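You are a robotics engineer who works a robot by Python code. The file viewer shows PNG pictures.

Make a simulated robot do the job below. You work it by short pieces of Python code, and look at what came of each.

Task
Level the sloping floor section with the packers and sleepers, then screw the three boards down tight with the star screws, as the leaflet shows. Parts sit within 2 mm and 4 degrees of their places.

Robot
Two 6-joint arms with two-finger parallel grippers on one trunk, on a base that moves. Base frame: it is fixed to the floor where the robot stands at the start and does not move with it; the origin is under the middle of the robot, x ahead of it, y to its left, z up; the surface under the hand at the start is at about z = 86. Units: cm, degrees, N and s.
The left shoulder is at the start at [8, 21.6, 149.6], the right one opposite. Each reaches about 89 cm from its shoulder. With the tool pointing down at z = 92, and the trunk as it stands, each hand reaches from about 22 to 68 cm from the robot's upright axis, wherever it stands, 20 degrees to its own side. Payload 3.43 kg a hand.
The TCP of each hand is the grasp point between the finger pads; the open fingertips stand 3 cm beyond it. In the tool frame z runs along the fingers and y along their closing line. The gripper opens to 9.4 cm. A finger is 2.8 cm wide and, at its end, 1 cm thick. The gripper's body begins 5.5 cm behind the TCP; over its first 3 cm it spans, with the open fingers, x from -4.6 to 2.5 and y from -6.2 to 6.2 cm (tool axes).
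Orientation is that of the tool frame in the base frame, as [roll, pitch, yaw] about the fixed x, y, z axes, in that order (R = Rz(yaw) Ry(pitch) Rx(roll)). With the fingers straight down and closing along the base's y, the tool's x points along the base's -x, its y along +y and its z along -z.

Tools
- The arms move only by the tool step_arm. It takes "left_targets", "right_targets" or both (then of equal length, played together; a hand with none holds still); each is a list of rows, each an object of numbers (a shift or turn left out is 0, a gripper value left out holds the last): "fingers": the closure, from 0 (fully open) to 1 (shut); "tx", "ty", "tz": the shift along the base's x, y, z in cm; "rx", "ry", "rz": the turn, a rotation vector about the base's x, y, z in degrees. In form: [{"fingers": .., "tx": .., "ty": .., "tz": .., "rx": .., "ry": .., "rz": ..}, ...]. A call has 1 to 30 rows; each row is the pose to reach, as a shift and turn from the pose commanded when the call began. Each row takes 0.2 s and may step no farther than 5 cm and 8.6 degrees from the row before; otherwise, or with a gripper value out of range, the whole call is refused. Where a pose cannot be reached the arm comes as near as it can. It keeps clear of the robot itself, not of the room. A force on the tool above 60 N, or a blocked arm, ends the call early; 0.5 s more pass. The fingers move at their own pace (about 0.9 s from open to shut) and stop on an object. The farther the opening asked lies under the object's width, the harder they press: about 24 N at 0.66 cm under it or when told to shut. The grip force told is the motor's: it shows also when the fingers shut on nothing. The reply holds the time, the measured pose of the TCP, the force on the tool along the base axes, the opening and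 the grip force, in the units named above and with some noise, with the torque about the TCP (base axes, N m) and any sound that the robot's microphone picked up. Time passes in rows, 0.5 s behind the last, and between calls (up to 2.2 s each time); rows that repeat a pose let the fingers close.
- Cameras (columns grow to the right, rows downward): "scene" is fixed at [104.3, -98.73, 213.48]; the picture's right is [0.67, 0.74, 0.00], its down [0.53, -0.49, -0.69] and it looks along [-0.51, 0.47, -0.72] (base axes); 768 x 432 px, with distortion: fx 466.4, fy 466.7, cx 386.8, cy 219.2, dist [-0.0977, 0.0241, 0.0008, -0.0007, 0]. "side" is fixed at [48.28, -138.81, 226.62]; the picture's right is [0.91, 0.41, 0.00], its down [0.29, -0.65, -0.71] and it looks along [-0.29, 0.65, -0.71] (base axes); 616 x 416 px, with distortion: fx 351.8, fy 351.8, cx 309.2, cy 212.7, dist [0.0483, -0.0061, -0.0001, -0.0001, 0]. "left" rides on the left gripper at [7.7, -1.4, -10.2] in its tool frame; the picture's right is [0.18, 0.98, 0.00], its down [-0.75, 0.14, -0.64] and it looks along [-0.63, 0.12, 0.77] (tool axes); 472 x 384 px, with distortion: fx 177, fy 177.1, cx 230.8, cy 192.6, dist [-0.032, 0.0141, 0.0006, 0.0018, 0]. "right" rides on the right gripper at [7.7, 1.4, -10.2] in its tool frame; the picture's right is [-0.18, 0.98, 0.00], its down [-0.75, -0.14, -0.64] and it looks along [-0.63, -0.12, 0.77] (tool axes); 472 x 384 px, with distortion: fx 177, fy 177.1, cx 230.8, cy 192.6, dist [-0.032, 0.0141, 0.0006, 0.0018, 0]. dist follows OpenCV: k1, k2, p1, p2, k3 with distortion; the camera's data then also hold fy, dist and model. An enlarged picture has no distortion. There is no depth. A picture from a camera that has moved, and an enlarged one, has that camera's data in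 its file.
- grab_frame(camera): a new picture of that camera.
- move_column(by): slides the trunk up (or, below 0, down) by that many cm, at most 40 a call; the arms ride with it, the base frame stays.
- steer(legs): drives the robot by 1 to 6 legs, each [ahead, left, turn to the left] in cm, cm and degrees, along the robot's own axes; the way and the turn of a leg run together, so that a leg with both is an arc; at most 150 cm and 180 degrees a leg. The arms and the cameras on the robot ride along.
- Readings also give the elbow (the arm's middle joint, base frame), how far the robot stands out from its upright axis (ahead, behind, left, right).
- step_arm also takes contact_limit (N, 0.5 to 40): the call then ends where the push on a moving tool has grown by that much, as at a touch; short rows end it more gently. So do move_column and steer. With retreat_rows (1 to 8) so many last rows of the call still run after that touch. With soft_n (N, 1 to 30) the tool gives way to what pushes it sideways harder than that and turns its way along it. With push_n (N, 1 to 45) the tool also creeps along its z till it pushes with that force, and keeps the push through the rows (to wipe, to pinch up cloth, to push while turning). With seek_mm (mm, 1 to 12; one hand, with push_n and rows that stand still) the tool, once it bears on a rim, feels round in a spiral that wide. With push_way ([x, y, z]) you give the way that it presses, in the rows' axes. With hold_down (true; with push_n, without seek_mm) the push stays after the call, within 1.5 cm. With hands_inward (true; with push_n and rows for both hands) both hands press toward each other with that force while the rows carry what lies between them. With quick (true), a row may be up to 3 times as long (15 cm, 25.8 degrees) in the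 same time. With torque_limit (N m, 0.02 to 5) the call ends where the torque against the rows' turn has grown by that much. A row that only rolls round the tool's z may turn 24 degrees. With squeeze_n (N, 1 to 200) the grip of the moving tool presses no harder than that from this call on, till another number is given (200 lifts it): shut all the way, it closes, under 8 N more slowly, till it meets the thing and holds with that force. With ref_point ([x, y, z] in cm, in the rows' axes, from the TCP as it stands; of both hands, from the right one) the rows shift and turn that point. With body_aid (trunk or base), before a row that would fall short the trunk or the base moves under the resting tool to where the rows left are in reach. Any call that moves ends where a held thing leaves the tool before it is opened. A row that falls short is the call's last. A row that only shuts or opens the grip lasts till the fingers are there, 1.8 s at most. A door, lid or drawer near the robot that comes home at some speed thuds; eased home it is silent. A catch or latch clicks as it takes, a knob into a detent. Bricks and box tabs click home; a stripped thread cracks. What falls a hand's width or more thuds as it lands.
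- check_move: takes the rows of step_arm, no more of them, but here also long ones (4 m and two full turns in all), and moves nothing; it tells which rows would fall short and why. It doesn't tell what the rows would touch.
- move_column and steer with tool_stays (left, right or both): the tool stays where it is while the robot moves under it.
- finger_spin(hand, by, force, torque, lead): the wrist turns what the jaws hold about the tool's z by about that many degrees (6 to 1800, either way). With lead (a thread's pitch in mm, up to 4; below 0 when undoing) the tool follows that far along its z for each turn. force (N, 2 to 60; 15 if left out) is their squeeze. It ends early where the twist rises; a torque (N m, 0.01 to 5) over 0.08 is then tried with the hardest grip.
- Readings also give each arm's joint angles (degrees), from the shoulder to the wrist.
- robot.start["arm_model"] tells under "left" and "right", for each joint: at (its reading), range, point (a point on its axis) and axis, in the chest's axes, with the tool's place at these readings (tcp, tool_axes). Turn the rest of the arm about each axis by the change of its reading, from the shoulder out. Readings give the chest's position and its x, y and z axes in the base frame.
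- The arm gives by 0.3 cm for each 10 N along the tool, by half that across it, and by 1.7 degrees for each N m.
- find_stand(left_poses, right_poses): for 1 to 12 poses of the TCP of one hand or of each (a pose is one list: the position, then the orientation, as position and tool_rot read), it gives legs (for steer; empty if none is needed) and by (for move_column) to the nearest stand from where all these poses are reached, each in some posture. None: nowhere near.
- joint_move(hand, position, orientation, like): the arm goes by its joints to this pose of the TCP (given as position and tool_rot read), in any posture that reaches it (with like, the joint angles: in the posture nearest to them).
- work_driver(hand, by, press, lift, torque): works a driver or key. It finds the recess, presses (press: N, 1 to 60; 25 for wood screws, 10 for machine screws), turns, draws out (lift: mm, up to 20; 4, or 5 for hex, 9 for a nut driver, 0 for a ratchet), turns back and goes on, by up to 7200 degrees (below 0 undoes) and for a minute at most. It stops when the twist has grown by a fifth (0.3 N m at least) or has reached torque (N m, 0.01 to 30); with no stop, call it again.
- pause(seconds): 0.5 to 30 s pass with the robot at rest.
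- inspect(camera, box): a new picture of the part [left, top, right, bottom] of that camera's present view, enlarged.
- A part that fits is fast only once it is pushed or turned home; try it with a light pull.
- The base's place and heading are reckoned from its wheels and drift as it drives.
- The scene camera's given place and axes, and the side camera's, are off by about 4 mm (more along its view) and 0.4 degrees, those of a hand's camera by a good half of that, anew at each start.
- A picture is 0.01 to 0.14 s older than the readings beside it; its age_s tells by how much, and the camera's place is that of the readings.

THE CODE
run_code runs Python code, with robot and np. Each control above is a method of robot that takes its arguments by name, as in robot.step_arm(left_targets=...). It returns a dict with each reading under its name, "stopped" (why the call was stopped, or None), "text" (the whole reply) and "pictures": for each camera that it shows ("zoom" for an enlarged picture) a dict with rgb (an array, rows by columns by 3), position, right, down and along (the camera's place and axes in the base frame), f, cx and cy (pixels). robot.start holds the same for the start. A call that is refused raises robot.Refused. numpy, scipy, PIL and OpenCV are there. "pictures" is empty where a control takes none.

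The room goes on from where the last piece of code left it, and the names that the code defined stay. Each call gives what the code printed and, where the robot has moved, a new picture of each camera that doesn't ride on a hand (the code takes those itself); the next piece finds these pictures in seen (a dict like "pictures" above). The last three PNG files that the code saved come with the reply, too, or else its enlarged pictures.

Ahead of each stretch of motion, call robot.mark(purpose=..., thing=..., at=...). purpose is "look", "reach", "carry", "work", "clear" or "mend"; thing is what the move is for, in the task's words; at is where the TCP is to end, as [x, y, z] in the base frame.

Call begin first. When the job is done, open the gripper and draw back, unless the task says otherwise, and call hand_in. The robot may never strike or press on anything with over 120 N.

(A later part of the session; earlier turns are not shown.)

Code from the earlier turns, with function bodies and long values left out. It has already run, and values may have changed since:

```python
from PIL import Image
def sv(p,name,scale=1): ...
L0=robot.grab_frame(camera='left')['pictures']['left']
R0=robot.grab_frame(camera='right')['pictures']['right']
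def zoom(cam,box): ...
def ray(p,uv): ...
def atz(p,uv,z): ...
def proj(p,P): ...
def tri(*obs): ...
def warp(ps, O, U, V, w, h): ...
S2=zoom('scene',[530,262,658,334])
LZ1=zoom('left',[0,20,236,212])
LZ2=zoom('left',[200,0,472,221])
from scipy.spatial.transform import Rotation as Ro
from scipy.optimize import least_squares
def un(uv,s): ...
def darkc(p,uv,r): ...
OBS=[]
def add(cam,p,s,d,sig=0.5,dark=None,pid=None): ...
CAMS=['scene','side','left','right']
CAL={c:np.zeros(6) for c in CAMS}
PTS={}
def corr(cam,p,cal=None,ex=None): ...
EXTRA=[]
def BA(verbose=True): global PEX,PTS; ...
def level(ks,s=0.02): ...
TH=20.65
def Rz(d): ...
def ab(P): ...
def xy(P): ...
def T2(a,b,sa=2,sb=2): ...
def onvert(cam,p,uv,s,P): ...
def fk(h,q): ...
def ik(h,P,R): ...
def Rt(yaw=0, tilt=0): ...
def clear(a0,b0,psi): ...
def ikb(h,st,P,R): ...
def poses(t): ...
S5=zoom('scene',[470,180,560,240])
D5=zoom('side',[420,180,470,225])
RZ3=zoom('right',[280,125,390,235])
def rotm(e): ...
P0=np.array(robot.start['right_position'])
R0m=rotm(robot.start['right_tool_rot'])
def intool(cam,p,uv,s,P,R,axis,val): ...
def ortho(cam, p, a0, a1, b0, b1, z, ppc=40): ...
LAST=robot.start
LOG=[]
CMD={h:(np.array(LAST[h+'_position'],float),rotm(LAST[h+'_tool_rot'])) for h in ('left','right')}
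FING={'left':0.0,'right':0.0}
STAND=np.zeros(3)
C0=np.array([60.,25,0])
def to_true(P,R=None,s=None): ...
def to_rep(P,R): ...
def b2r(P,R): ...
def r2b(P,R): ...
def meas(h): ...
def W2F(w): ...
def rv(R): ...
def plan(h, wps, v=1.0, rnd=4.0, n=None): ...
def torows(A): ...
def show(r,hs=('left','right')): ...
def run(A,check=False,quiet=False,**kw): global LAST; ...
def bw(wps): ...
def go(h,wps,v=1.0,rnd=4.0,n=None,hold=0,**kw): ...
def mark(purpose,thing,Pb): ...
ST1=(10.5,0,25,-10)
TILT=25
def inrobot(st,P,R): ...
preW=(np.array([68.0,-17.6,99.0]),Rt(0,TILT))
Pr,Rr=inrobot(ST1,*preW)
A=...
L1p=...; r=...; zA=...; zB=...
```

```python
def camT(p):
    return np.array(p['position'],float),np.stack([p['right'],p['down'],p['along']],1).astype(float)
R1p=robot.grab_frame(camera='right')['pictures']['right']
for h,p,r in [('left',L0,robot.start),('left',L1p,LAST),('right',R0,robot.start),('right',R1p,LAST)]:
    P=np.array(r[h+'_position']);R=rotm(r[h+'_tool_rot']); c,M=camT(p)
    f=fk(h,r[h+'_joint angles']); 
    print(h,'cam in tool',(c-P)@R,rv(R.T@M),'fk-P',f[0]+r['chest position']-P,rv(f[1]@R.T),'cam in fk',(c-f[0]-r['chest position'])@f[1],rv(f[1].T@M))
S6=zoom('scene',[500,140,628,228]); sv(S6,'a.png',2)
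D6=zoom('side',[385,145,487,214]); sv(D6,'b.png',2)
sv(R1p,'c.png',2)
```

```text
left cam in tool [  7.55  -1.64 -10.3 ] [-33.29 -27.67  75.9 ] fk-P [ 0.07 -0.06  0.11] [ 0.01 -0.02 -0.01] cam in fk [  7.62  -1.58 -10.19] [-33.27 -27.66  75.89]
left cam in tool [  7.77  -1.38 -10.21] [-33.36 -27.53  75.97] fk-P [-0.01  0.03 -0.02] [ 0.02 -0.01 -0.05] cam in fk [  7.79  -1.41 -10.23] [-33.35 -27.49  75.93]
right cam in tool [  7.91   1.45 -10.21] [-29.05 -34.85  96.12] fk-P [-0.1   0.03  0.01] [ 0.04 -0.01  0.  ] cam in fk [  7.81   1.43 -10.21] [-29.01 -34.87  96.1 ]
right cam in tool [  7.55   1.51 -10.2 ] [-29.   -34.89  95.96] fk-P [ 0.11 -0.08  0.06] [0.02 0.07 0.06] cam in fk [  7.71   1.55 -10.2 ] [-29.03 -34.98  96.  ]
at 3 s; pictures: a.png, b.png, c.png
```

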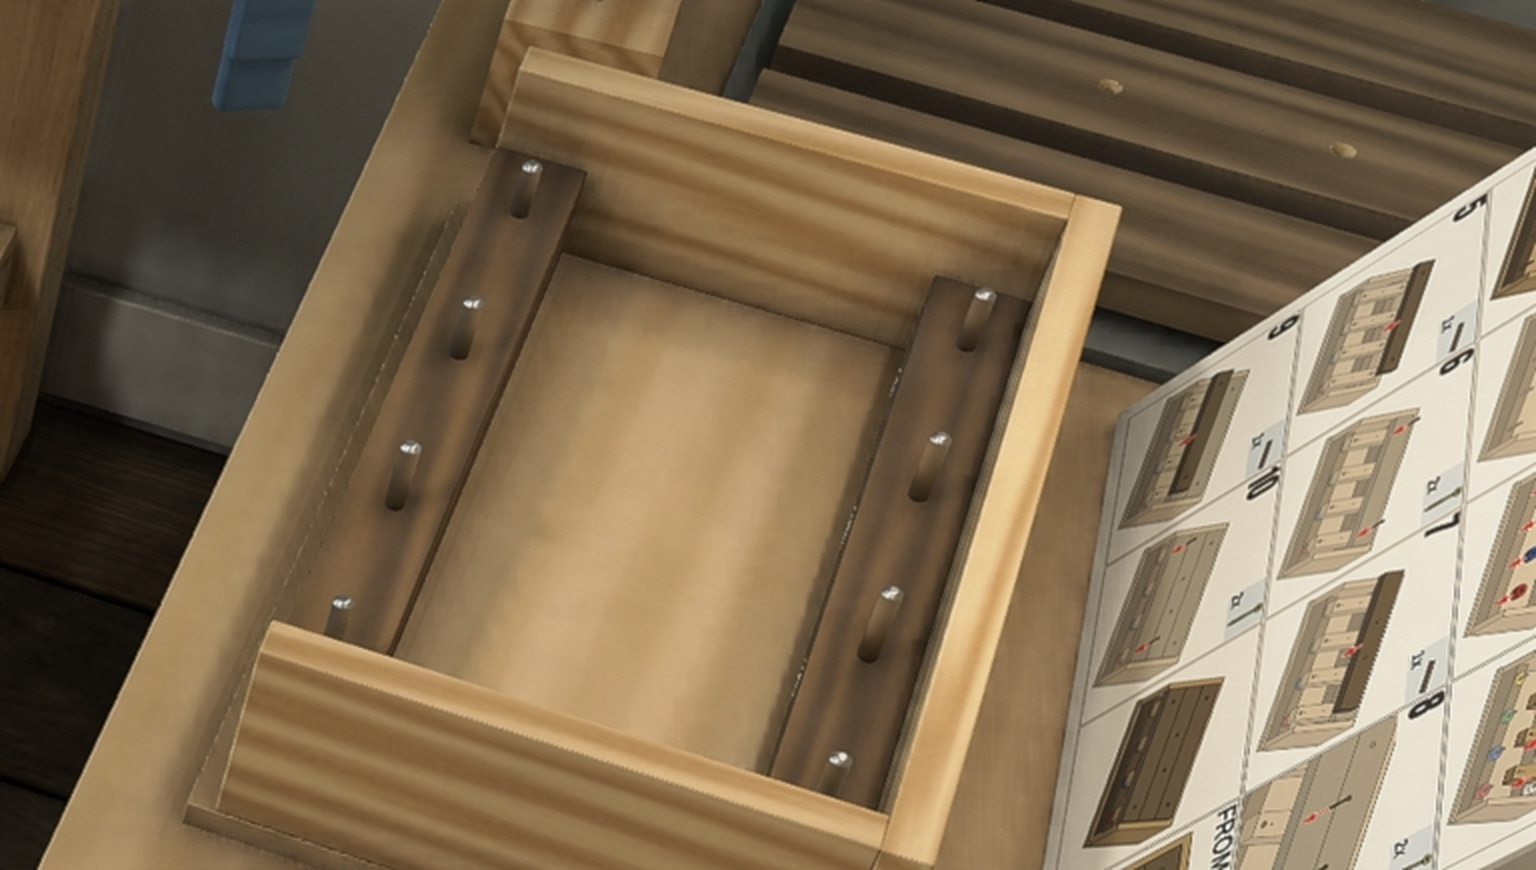

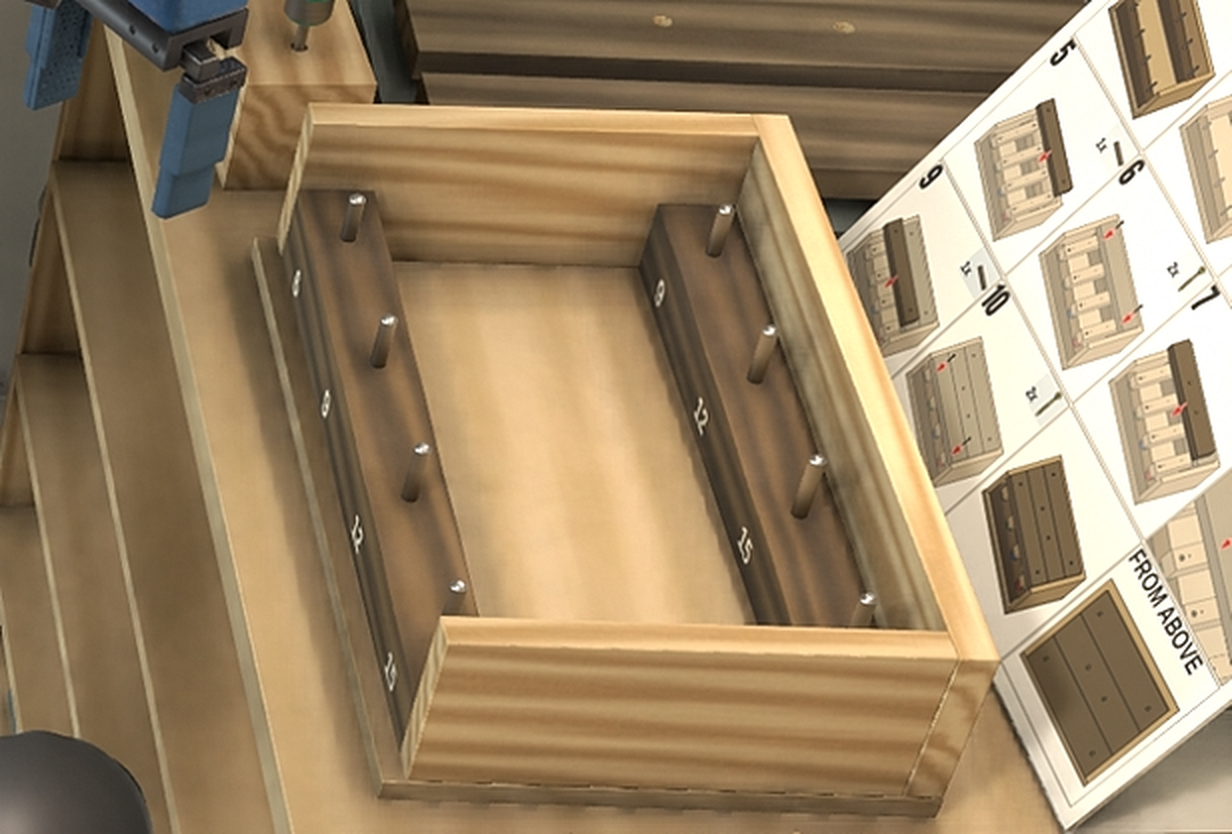

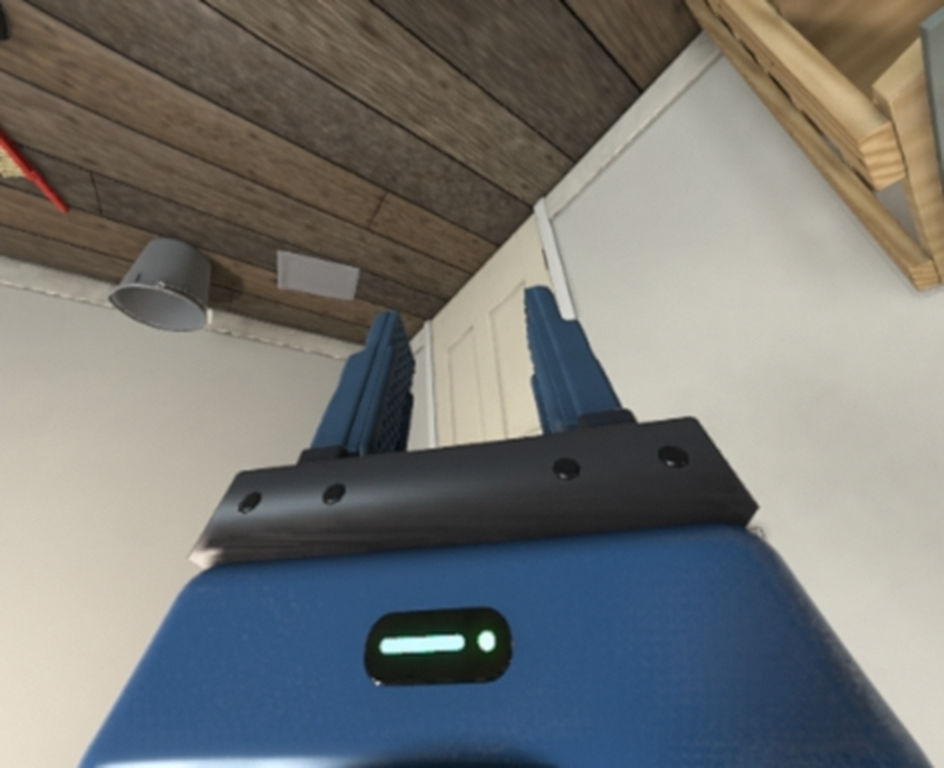

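```python
add('scene',S6,2,dict(F1=(532,165),F2=(472,302),F3=(410,446),F4=(343,602),K1=(986,293),K2=(941,438),K3=(892,592),K4=(840,758),frFL=(531,46),frFR=(274,620),frBL=(1121,206)),0.8)
add('side',D6,2,dict(F1=(357,198),F2=(389,320),F3=(422,449),F4=(458,585),K1=(726,209),K2=(769,330),K3=(817,459),K4=(867,597)),0.8)
add('scene',zB,2,dict(bo3n=(947,551),bo2n=(1162,752),bo2f=(1437,828),gtop=(646,364),ghole=(559,644)),0.8)
add('side',zA,2,dict(bo3n=(524,300),bo3f=(1070,319),bo2n=(739,405),bo2f=(926,411),gtop=(413,226),ghole=(365,431)),0.8)
robot.mark(purpose='reach',thing='white packer',at=[round(float(x),1) for x in xy([68,-17.6,90.5])])
th=np.radians(TH+ST1[2]); V=np.array([[np.sin(th),-(1-np.cos(th))],[1-np.cos(th),np.sin(th)]])/th
leg=np.linalg.solve(V,xy([ST1[0],ST1[1],0])[:2]); print(leg)
r=robot.steer(legs=[[float(leg[0]),float(leg[1]),TH+ST1[2]]]); LAST=r; print(r['text'])
print(ab(r['chest position']),ab(r['right_position']),ab(r['left_position']))
```

```text
[10.78 -0.41]
clock: 6.2
left_position: [-4.79, 49.86, 102.47]
left_tool_rot: [-179.8, 0.2, -81.2]
left_ft_force: [0.0, 0.0, -0.4]
left_ft_torque: [0.0, 0.01, -0.02]
left_grip_width: 9.38
left_grip_force: 0.1
left_joint angles: [51.8, -13.2, 0.0, 127.2, 0.1, -113.8, 0.0]
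left_elbow: [-0.03, 19.76, 113.39]
right_position: [69.04, 8.72, 108.74]
right_tool_rot: [179.9, 25.1, -158.2]
right_ft_force: [1.2, 1.1, -0.2]
right_ft_torque: [-0.03, -0.01, -0.01]
right_grip_width: 5.0
right_grip_force: 0.1
right_joint angles: [27.6, -0.4, 0.0, 123.1, 1.1, -97.6, -2.0]
right_elbow: [33.84, -4.22, 113.12]
trunk travel left (down, up): [-82.7, 1.3]
robot x, y, heading: [9.46, 3.75, 46.8]
stands out: [48.1, 37.4, 47.3, 44.5]
chest position: [9.46, 3.52, 149.54]
chest axes: [[0.6827, 0.7307, 0.0007], [-0.7307, 0.6827, 0.0003], [-0.0003, -0.0007, 1.0]]
[ 10.09  -0.04 149.54] [ 67.68 -16.19 108.74] [ 13.1   48.35 102.47]
at 6 s; pictures: scene, side
```

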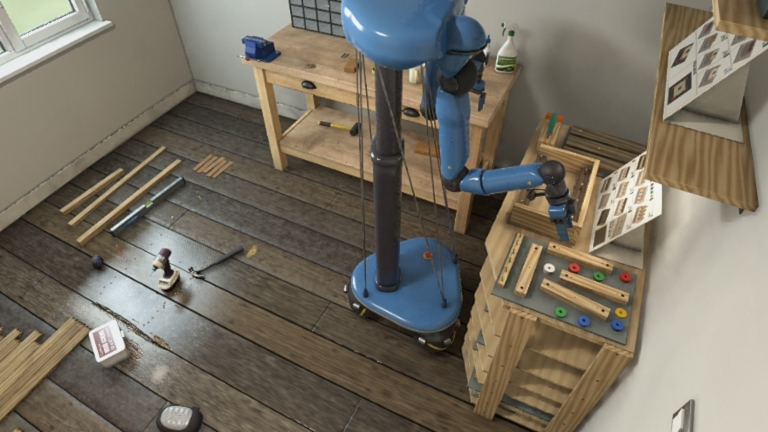

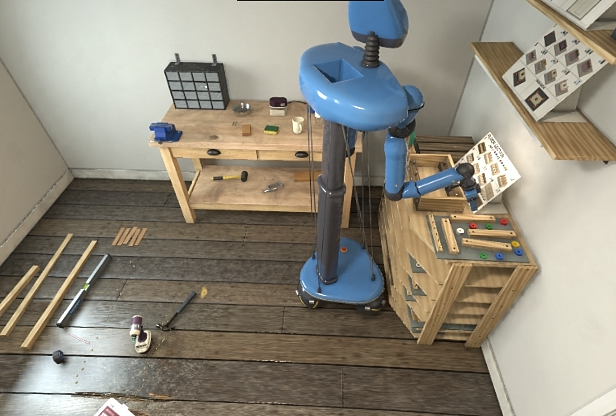

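```python
PICS={}
def snap(h,name,box=None):
    p=robot.grab_frame(camera=h)['pictures'][h] if box is None else zoom(h,box)
    p=dict(p); p['cam']=h; p['pid']=h[0].upper()+'%.1f'%LAST['clock']; p['sid']=SID; PICS[name]=p; return p
SID=1
RA=snap('right','RA'); RAz=snap('right','RAz',[120,20,400,230]); RAz1=snap('right','RAz1',[130,0,300,140]); RAz2=snap('right','RAz2',[260,0,472,170])
r=robot.move_column(by=-10); LAST=r
for h in ('left','right'): CMD[h]=meas(h)
show(r)
RB=snap('right','RB'); RBz=snap('right','RBz',[120,20,400,230])
sv(RA,'a.png',3); sv(RAz,'b.png',3); sv(RB,'c.png',3)
```

```text
t 7.9 stopped: None trunk [9.54, 3.68, 139.6] []
  left ab [13.29 48.34 92.46] err [0. 0. 0.] [0. 0. 0.] F [-0.01 -0.32 -0.2 ] T [-0.01 -0.01  0.  ] w 9.38 0.2 q [  52.  -13.    0.  127.    0. -114.   -0.]
  right ab [ 67.77 -16.17  98.99] err [0. 0. 0.] [0. 0. 0.] F [-0.2  -0.25 -0.2 ] T [0.   0.   0.01] w 5.0 0.0 q [ 28.  -0.   0. 123.   1. -98.  -2.]
at 8 s; pictures: scene, side, a.png, b.png, c.png
```

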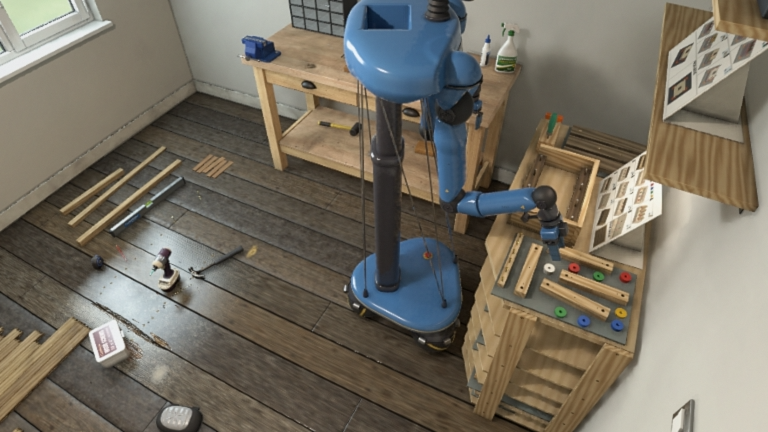

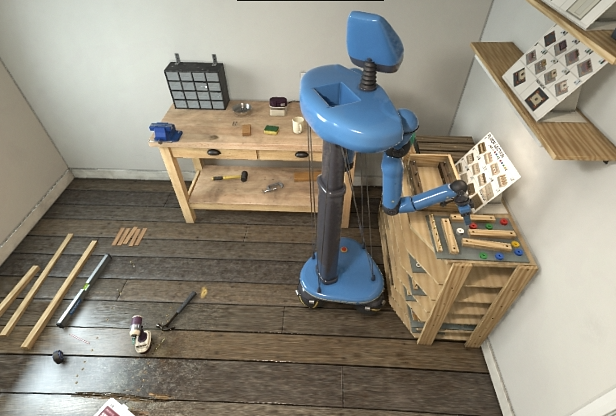

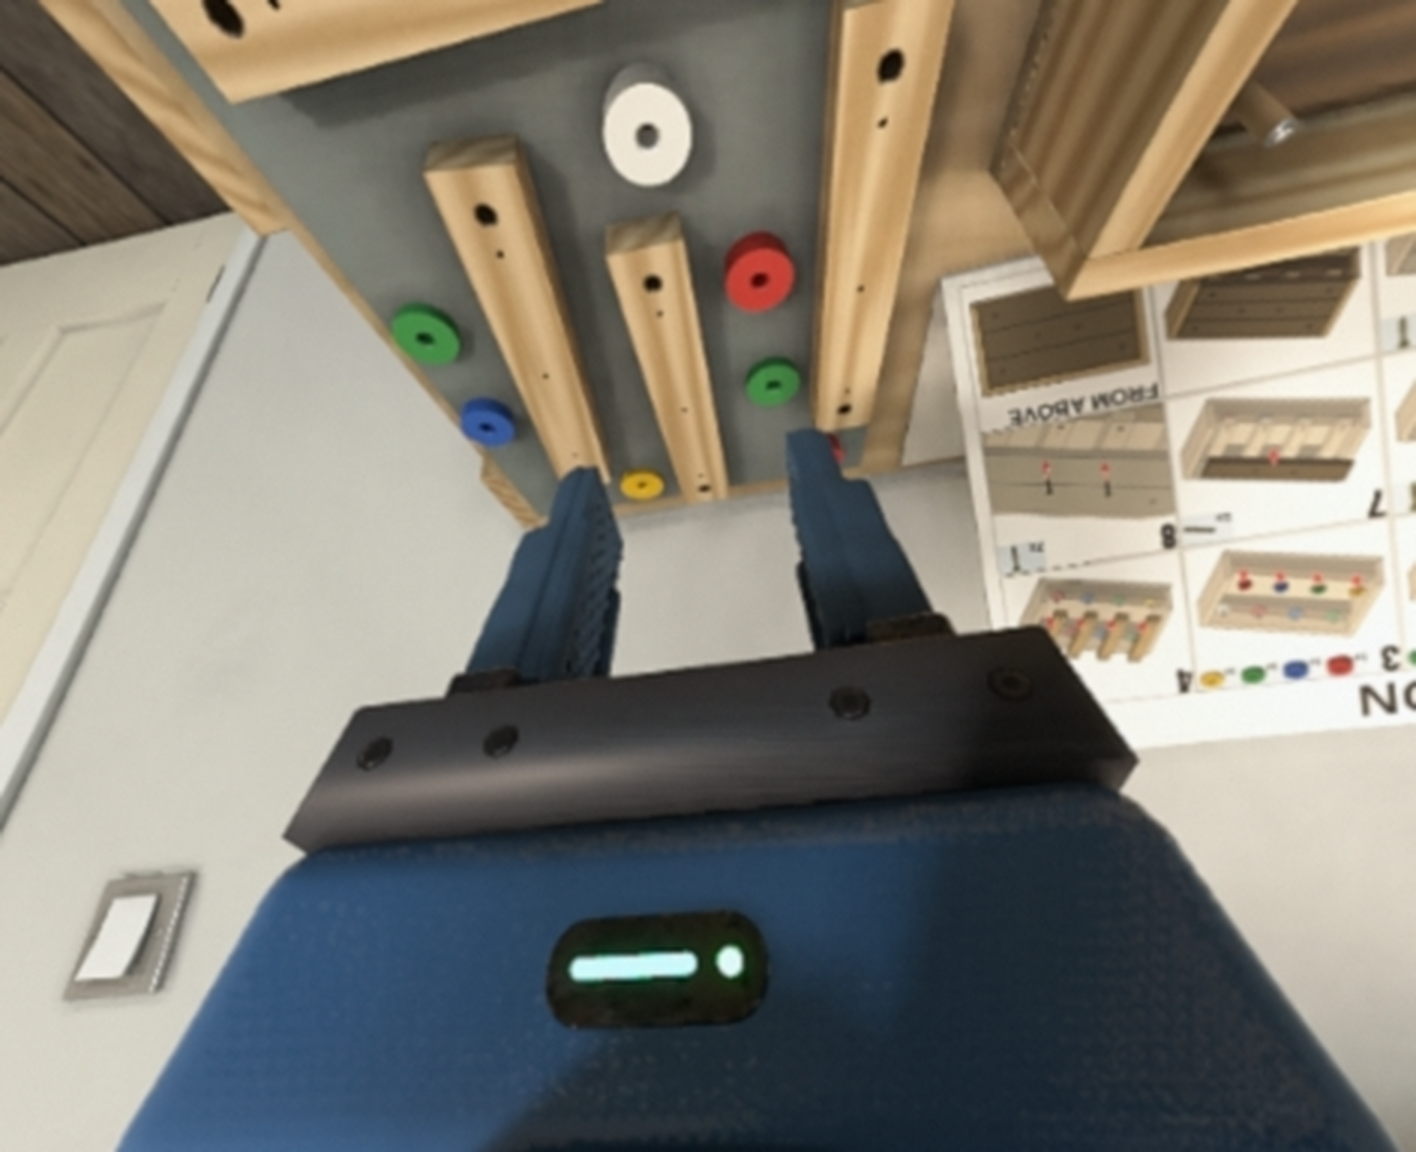

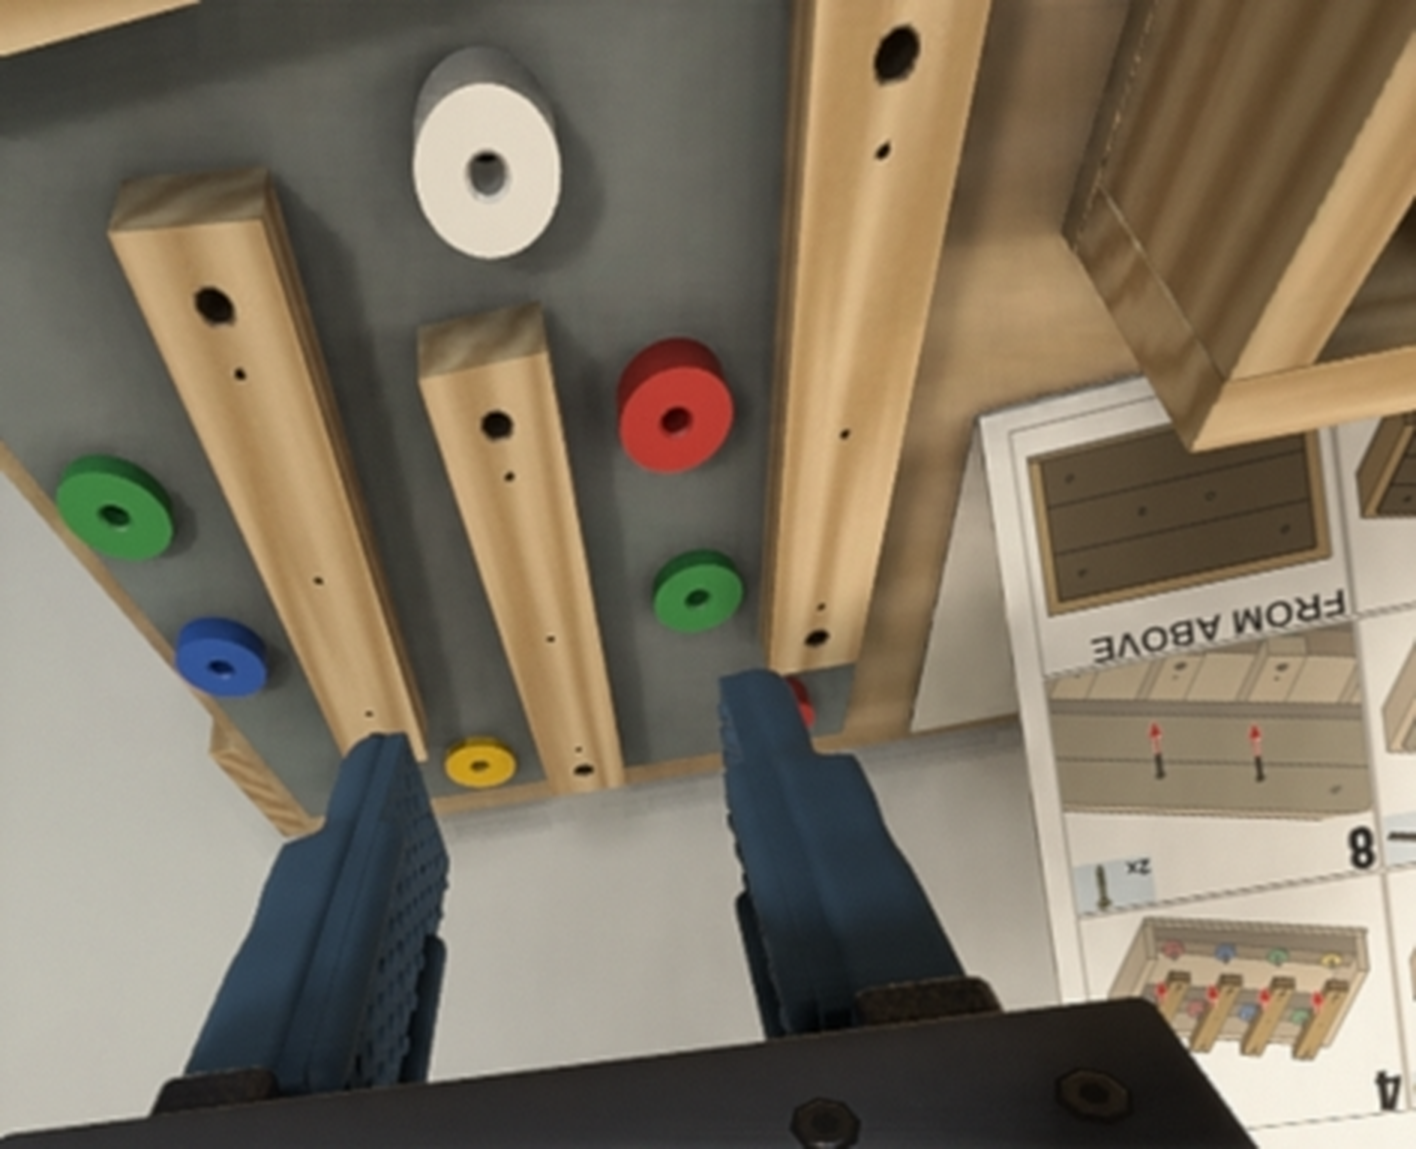

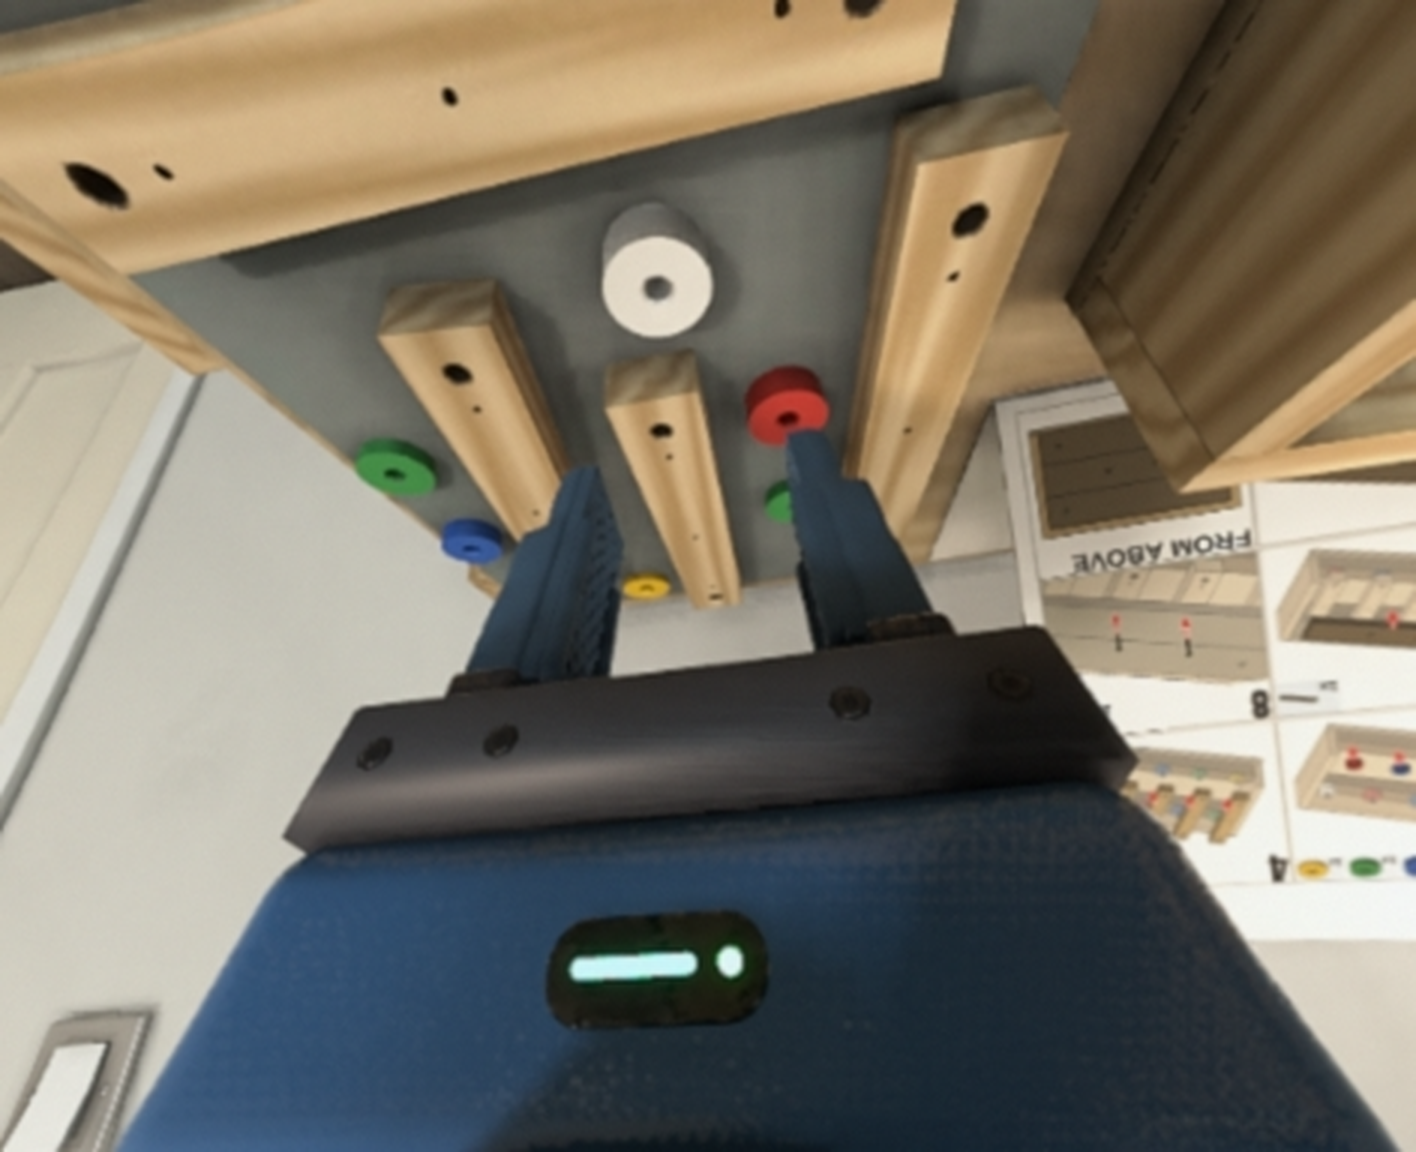

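```python
def mount(h):
    az=np.radians(10.62)*(1 if h=='right' else -1); t=np.radians(40)
    u=np.array([np.cos(az),np.sin(az),0]); al=-u*np.sin(t)+np.array([0,0,np.cos(t)]); ri=np.array([-u[1],u[0],0]); dn=np.cross(al,ri)
    return np.array([7.7,1.44*np.sign(az),-10.2]),np.stack([ri,dn,al],1)
MOUNT={h:mount(h) for h in ('left','right')}
print(rv(MOUNT['right'][1]),rv(MOUNT['left'][1]))
def setpose(p,c,M):
    q=dict(p); q['position']=c; q['right'],q['down'],q['along']=M.T; return q
def cam2tool(h,p):
    c,M=camT(p); U,_,Vt=np.linalg.svd(M); R=U@Vt@MOUNT[h][1].T; return c-R@MOUNT[h][0],R
def tool2cam(h,p,P,R): return setpose(p,P+R@MOUNT[h][0],R@MOUNT[h][1])
def avgpose(a,b,k=.5): return a[0]+(b[0]-a[0])*k, Ro.from_rotvec(np.radians(rv(b[1]@a[1].T))*k).as_matrix()@a[1]
def snap(h,name=None,box=None):
    p=dict(robot.grab_frame(camera=h)['pictures'][h] if box is None else zoom(h,box))
    p=tool2cam(h,p,*avgpose(cam2tool(h,p),meas(h)))
    p['cam']=h; p['pid']=h[0].upper()+'%.1f'%LAST['clock']; p['sid']=SID
    if name: PICS[name]=p
    return p
STANDS={0:np.zeros(3),1:np.zeros(3)}
def corr(cam,p,cal=None,ex=None,st=None):
    if cam in MOUNT:
        P,R=cam2tool(cam,p)
        if ex is None: ex=PEX.get(p.get('pid'))
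        if ex is not None: P=P+ex[:3]; R=Ro.from_rotvec(np.radians(ex[3:])).as_matrix()@R
        P,R=to_true(P,R,STANDS[p.get('sid',0)] if st is None else st)
        p=tool2cam(cam,p,P,R)
    c=(CAL[cam] if cal is None else cal)
    pos,M=camT(p); U,_,Vt=np.linalg.svd(M); M=U@Vt
    return setpose(p,pos+M@c[:3],M@Ro.from_rotvec(np.radians(c[3:])).as_matrix())
def intoolcam(h,p,cal=None):
    c=(CAL[h] if cal is None else cal); pos,M=MOUNT[h]
    return setpose(p,pos+M@c[:3],M@Ro.from_rotvec(np.radians(c[3:])).as_matrix())
for o in OBS:
    if o[5]: o[1]['pid']=o[5]; o[1]['sid']=0
PEX={}
TOBS=[] # (hand,pic,fn(params)->tool point,uv,sigma)
TP=np.array([2.3,4.3,2.2,-6.1, 1.35,3.0,0.05]); TPS=np.array([.3,1,1,1, .06,.05,.15])
from scipy.sparse import lil_matrix
def BA(verbose=False):
    global PEX,TP,STAND
    from collections import Counter
    cnt=Counter(k for k,_ in set((o[2],(o[0],o[5])) for o in OBS))
    names=[k for k in dict.fromkeys(o[2] for o in OBS) if cnt[k]>=2]
    for k in names:
        if k not in PTS: PTS[k]=tri(*[(corr(o[0],o[1]),o[3]) for o in OBS if o[2]==k])[0]
    pids=sorted(set(o[5] for o in OBS if o[5])); sids=sorted(s for s in STANDS if s)
    groups={}
    for o in OBS:
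        if o[2] in names: groups.setdefault(id(o[1]),[]).append(o)
    x0=np.concatenate([CAL[c] for c in CAMS]+[PEX.get(p,np.zeros(6)) for p in pids]+[STANDS[s] for s in sids]+[TP]+[PTS[k] for k in names])
    n1=24+6*len(pids); n2=n1+3*len(sids); n0=n2+len(TP); idx={k:i for i,k in enumerate(names)}
    sg={'scene':[.3,.3,.5,.3,.3,.3],'side':[.3,.3,.5,.3,.3,.3],'left':[.17,.17,.28,.17,.17,.17],'right':[.17,.17,.28,.17,.17,.17]}
    G=[(g[0][0],g[0][1],g[0][5],[idx[o[2]] for o in g],np.array([o[3] for o in g]),np.array([o[4] for o in g])[:,None],g) for g in groups.values()]
    cache={}
    def res(x,det=False):
        P=x[n0:].reshape(-1,3); out=[];dd=[]
        for gi,(cam,p,pid,ii,uv,sig,g) in enumerate(G):
            i=CAMS.index(cam); cal=x[6*i:6*i+6]
            ex=x[24+6*pids.index(pid):30+6*pids.index(pid)] if pid else np.zeros(6)
            s=p.get('sid',0); st=x[n1+3*sids.index(s):n1+3*sids.index(s)+3] if s else np.zeros(3)
            key=(gi,cal.tobytes(),ex.tobytes(),st.tobytes())
            if key not in cache: cache[key]=corr(cam,p,cal,ex,st)
            e=proj(cache[key],P[ii])-uv; out.append((e/sig).ravel())
            if det: dd+=[(o[0],o[5],o[2],ee,o[4]) for o,ee in zip(g,e)]
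        for h,p,fn,uv,s in TOBS:
            i=CAMS.index(h); e=proj(intoolcam(h,p,x[6*i:6*i+6]),fn(x[n2:n0]))[0]-uv; out.append(e/s)
            if det: dd.append((h,'tool',str(fn(x[n2:n0])),e,s))
        if det: return dd
        for i,c in enumerate(CAMS): out.append(x[6*i:6*i+6]/sg[c])
        out.append((x[24:n1].reshape(-1,6)/np.array([.09,.09,.08,.1,.1,.1])).ravel())
        out.append(x[n1:n2]/2); out.append((x[n2:n0]-TP0)/TPS)
        Pd={k:P[i] for k,i in idx.items()}
        for f in EXTRA: out.append(np.atleast_1d(f(Pd)))
        return np.concatenate(out)
    s=least_squares(res,x0,loss='soft_l1',f_scale=2,max_nfev=12,x_scale=.1)
    x=s.x
    C=np.linalg.pinv(s.jac.T@s.jac); sd=np.sqrt(np.diag(C))
    for i,c in enumerate(CAMS): CAL[c]=x[6*i:6*i+6]; print(c,CAL[c],'+-',sd[6*i:6*i+6])
    PEX.update({p:x[24+6*i:30+6*i] for i,p in enumerate(pids)})
    for i,q in enumerate(sids): STANDS[q]=x[n1+3*i:n1+3*i+3]; print('stand',q,STANDS[q],sd[n1+3*i:n1+3*i+3])
    STAND=STANDS[SID]; TP=x[n2:n0]; print('TP',TP)
    for k,i in idx.items(): PTS[k]=x[n0+3*i:n0+3*i+3]
    print('cost',round(s.cost*2),len(s.fun)-len(x),{p:PEX[p] for p in pids[-4:]})
    for d in res(x,True):
        if np.abs(d[3]).max()>2.7*d[4]: print('outlier',d)
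    if verbose:
        for k,i in idx.items():
            if verbose is True or k in verbose: print(k,ab(PTS[k]),sd[n0+3*i:n0+3*i+3])
TP0=TP.copy()
def addp(p,s,d,sig=.6,dark=None): add(p['cam'],p,s,d,sig,dark,p['pid'])
addp(RAz,3,dict(B2=(883,150),B3=(845,434),B4=(821,606),C2=(509,476),C3=(550,638),C4=(578,749),D2=(239,374),D3=(318,580),D4=(369,713)),.25,4)
addp(RAz,3,dict(B1=(896,53),C1=(497,425),D1=(214,305)),.4,12)
addp(RAz,3,dict(W=(488,175),R1=(677,421),G1=(698,598),G2=(115,516),U1=(222,667),Y=(479,765),frBR=(1194,451)),.7)
addp(RA,3,dict(K4=(1285,129)),.7)
addp(RB,3,dict(A3=(449,96),A4=(163,172),B2=(953,276),B3=(907,430),C2=(669,456),D2=(477,409)),.2,3)
addp(RB,3,dict(B1=(970,219),C1=(661,430),D1=(457,374)),.3,8)
addp(RB,3,dict(W=(658,288),R1=(788,418),G2=(395,473),U1=(471,548),Y=(647,587),frBR=(1182,490)),.5)
# bolts on the gripper's rail, and finger tips
for h,p,s,uvs in [('right',RB,3,[(374,753),(501,740),(850,702),(1009,682)]),('left',L0,2,[(271,445),(372,457),(597,483),(679,492)])]:
    for uv,(j,sg_) in zip(uvs,[(1,-1),(2,-1),(2,1),(1,1)]):
        TOBS.append((h,p,(lambda t,j=j,sg_=sg_:np.array([t[0],sg_*t[j],t[3]])),un(uv,s),.4))
def tip(h,p,s,uv,w,side,sig=.8): TOBS.append((h,p,(lambda t:np.array([t[4],side*(w/2+t[6]),t[5]])),un(uv,s),sig))
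tip('right',RZ3,2,(160,104),9.4,1,1.2); tip('right',RAz,3,(720,678),5.0,1); tip('right',RAz,3,(407,734),5.0,-1); tip('right',R0,2,(349,320),9.4,-1,.6)
tip('left',LZ1,3,(1055,716),9.4,-1); tip('left',LZ2,3,(475,829),9.4,1)
PN=['F1','F2','F3','F4','K1','K2','K3','K4']
EXTRA.append(level(PN,.03))
import time; t0=time.time(); BA(PN+['W','R1','G1','R2','Y','U1','U2','G2','A3','B3','C3','D3','bo3n','bo2n','bo2f','gtop','ghole','frFL','frFR','frBL','frBR']); print(time.time()-t0)
```

```text
[-29.01 -34.96  96.04] [-33.29 -27.63  75.91]
scene [-0.08 -0.18  0.01 -0.04 -0.03  0.22] +- [0.2  0.19 0.31 0.07 0.07 0.08]
side [ 0.19  0.16 -0.04  0.26 -0.02  0.42] +- [0.22 0.21 0.34 0.06 0.06 0.08]
left [-0.11  0.08 -0.15 -0.02  0.03  0.01] +- [0.03 0.06 0.13 0.13 0.12 0.09]
right [-0.03 -0.05  0.07 -0.02 -0.38  0.01] +- [0.04 0.06 0.13 0.09 0.14 0.08]
stand 1 [ 0.21 -0.53 -0.37] [0.13 0.17 0.16]
TP [ 2.25  4.06  2.23 -6.19  1.33  3.    0.09]
cost 172 283 {'L0': array([-0.09,  0.07, -0.09,  0.03,  0.01, -0.  ]), 'R0': array([ 0.06,  0.13,  0.04,  0.03, -0.02,  0.11]), 'R6.2': array([ 0.01, -0.2 , -0.01, -0.03,  0.04, -0.15]), 'R7.9': array([ 0.16, -0.26,  0.25,  0.01, -0.05, -0.16])}
A3 [ 61.67 -21.11  89.48] [0.11 0.09 0.13]
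B3 [76.66 -8.02 89.46] [0.12 0.11 0.13]
C3 [ 83.36 -18.84  89.47] [0.13 0.11 0.13]
D3 [ 78.38 -26.51  89.48] [0.13 0.11 0.13]
W [ 67.98 -17.59  88.72] [0.12 0.1  0.14]
R1 [ 75.81 -13.28  88.44] [0.13 0.11 0.14]
G1 [ 84.3 -12.7  87.8] [0.13 0.13 0.14]
frBR [73.86 -1.12 95.94] [0.12 0.11 0.14]
R2 [92.88 -9.24 88.45] [0.14 0.15 0.15]
Y [ 93.61 -24.27  87.49] [0.15 0.14 0.15]
U2 [ 93.08 -29.86  88.1 ] [0.15 0.14 0.15]
U1 [ 83.02 -32.91  88.09] [0.14 0.12 0.14]
G2 [ 75.5  -32.76  87.8 ] [0.13 0.11 0.14]
K4 [69.92  4.67 94.3 ] [0.12 0.11 0.14]
K1 [69.91 34.6  94.31] [0.14 0.14 0.14]
K2 [69.93 24.8  94.2 ] [0.13 0.16 0.15]
K3 [69.93 14.71 94.28] [0.13 0.13 0.14]
frBL [73.84 40.57 95.94] [0.14 0.17 0.14]
F1 [51.09 34.26 94.5 ] [0.12 0.15 0.16]
F2 [51.17 24.49 94.31] [0.12 0.1  0.14]
F4 [51.19  4.59 94.33] [0.11 0.1  0.14]
frFL [49.27 40.45 96.03] [0.16 0.32 0.26]
frFR [49.33  0.42 96.09] [0.13 0.22 0.23]
F3 [51.2  14.54 94.32] [0.11 0.09 0.14]
bo3n [62.71 67.66 90.03] [0.19 0.4  0.28]
bo2n [72.51 57.77 90.1 ] [0.17 0.38 0.27]
bo2f [82.5  57.76 89.99] [0.17 0.39 0.28]
gtop [ 50.72  49.75 105.64] [0.17 0.31 0.23]
ghole [50.66 49.65 93.3 ] [0.17 0.33 0.26]
5.194646835327148
at 8 s; pictures: none, as the robot has not moved
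```

```python
BA()
def setcmd(p):
    h=p['cam']; P,R=cam2tool(h,p); ex=PEX[p['pid']]
    new=(P+ex[:3],Ro.from_rotvec(np.radians(ex[3:])).as_matrix()@R)
    print('cmd shift',new[0]-CMD[h][0],rv(new[1]@CMD[h][1].T)); CMD[h]=new
setcmd(RB)
MATZ=86.92
THK=dict(W=1.8,R1=1.5,R2=1.5,U1=1.2,U2=1.2,G1=.9,G2=.9,Y=.6)
CLR={1.8:(.5,.7),1.5:(.35,.7),1.2:(.25,.6),.9:(.18,.5),.6:(.1,.4)}
def grasp_pose(k,yaw):
    c=ab(PTS[k]); up,fw=CLR[THK[k]]
    P=np.array([c[0],c[1],MATZ+up+3.31])-Rz(yaw)@[fw,0,0]
    return P,Rt(yaw,TILT)
Pg,Rg=grasp_pose('W',0); print(Pg)
mark('reach','white packer',Pg)
a=plan('right',bw([(Pg+[0,0,3],Rg),(Pg,Rg)]),v=.6); b=a[-1:].copy(); b[0,6]=W2F(2.8)
r=run({'right':np.vstack([a,a[-1:],b])})
RC=snap('right','RC'); RCz=snap('right','RCz',[160,100,320,230]); sv(RC,'a.png',3); sv(RCz,'b.png',3)
```

```text
scene [-0.16 -0.02  0.07 -0.   -0.02  0.33] +- [0.2  0.19 0.3  0.06 0.07 0.08]
side [ 0.15  0.2  -0.06  0.27 -0.02  0.53] +- [0.21 0.21 0.33 0.06 0.06 0.08]
left [-0.06  0.08 -0.1   0.05  0.02  0.05] +- [0.03 0.06 0.13 0.13 0.12 0.09]
right [-0.1  -0.04  0.13  0.05 -0.23 -0.01] +- [0.03 0.06 0.13 0.09 0.12 0.07]
stand 1 [ 0.43 -0.82 -0.85] [0.12 0.11 0.13]
TP [ 2.42  3.92  2.16 -6.29  1.34  3.    0.06]
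cost 81 283 {'L0': array([-0.09,  0.01, -0.06,  0.05,  0.01, -0.02]), 'R0': array([ 0.08,  0.01, -0.  , -0.04, -0.  , -0.02]), 'R6.2': array([-0.06,  0.02, -0.05, -0.05,  0.1 ,  0.04]), 'R7.9': array([ 0.06, -0.02,  0.18, -0.01, -0.08, -0.04])}
cmd shift [0.03 0.   0.01] [-0.05  0.05 -0.04]
[ 67.25 -17.73  90.73]
t 9.8 stopped: None trunk [9.09, 4.04, 139.58] ["right joints allow a turn about the tool's z of: [170.0, -170.0]"]
  right ab [ 67.3  -17.31  91.94] err [0.05 0.42 1.21] [ 1.26 -1.31  0.  ] F [ 0.26  4.39 26.  ] T [ 0.61 -0.04  0.02] w 2.87 2.7 q [ 29.  -5.   0. 114.   3. -83.  -3.]
at 10 s; pictures: scene, side, a.png, b.png
```

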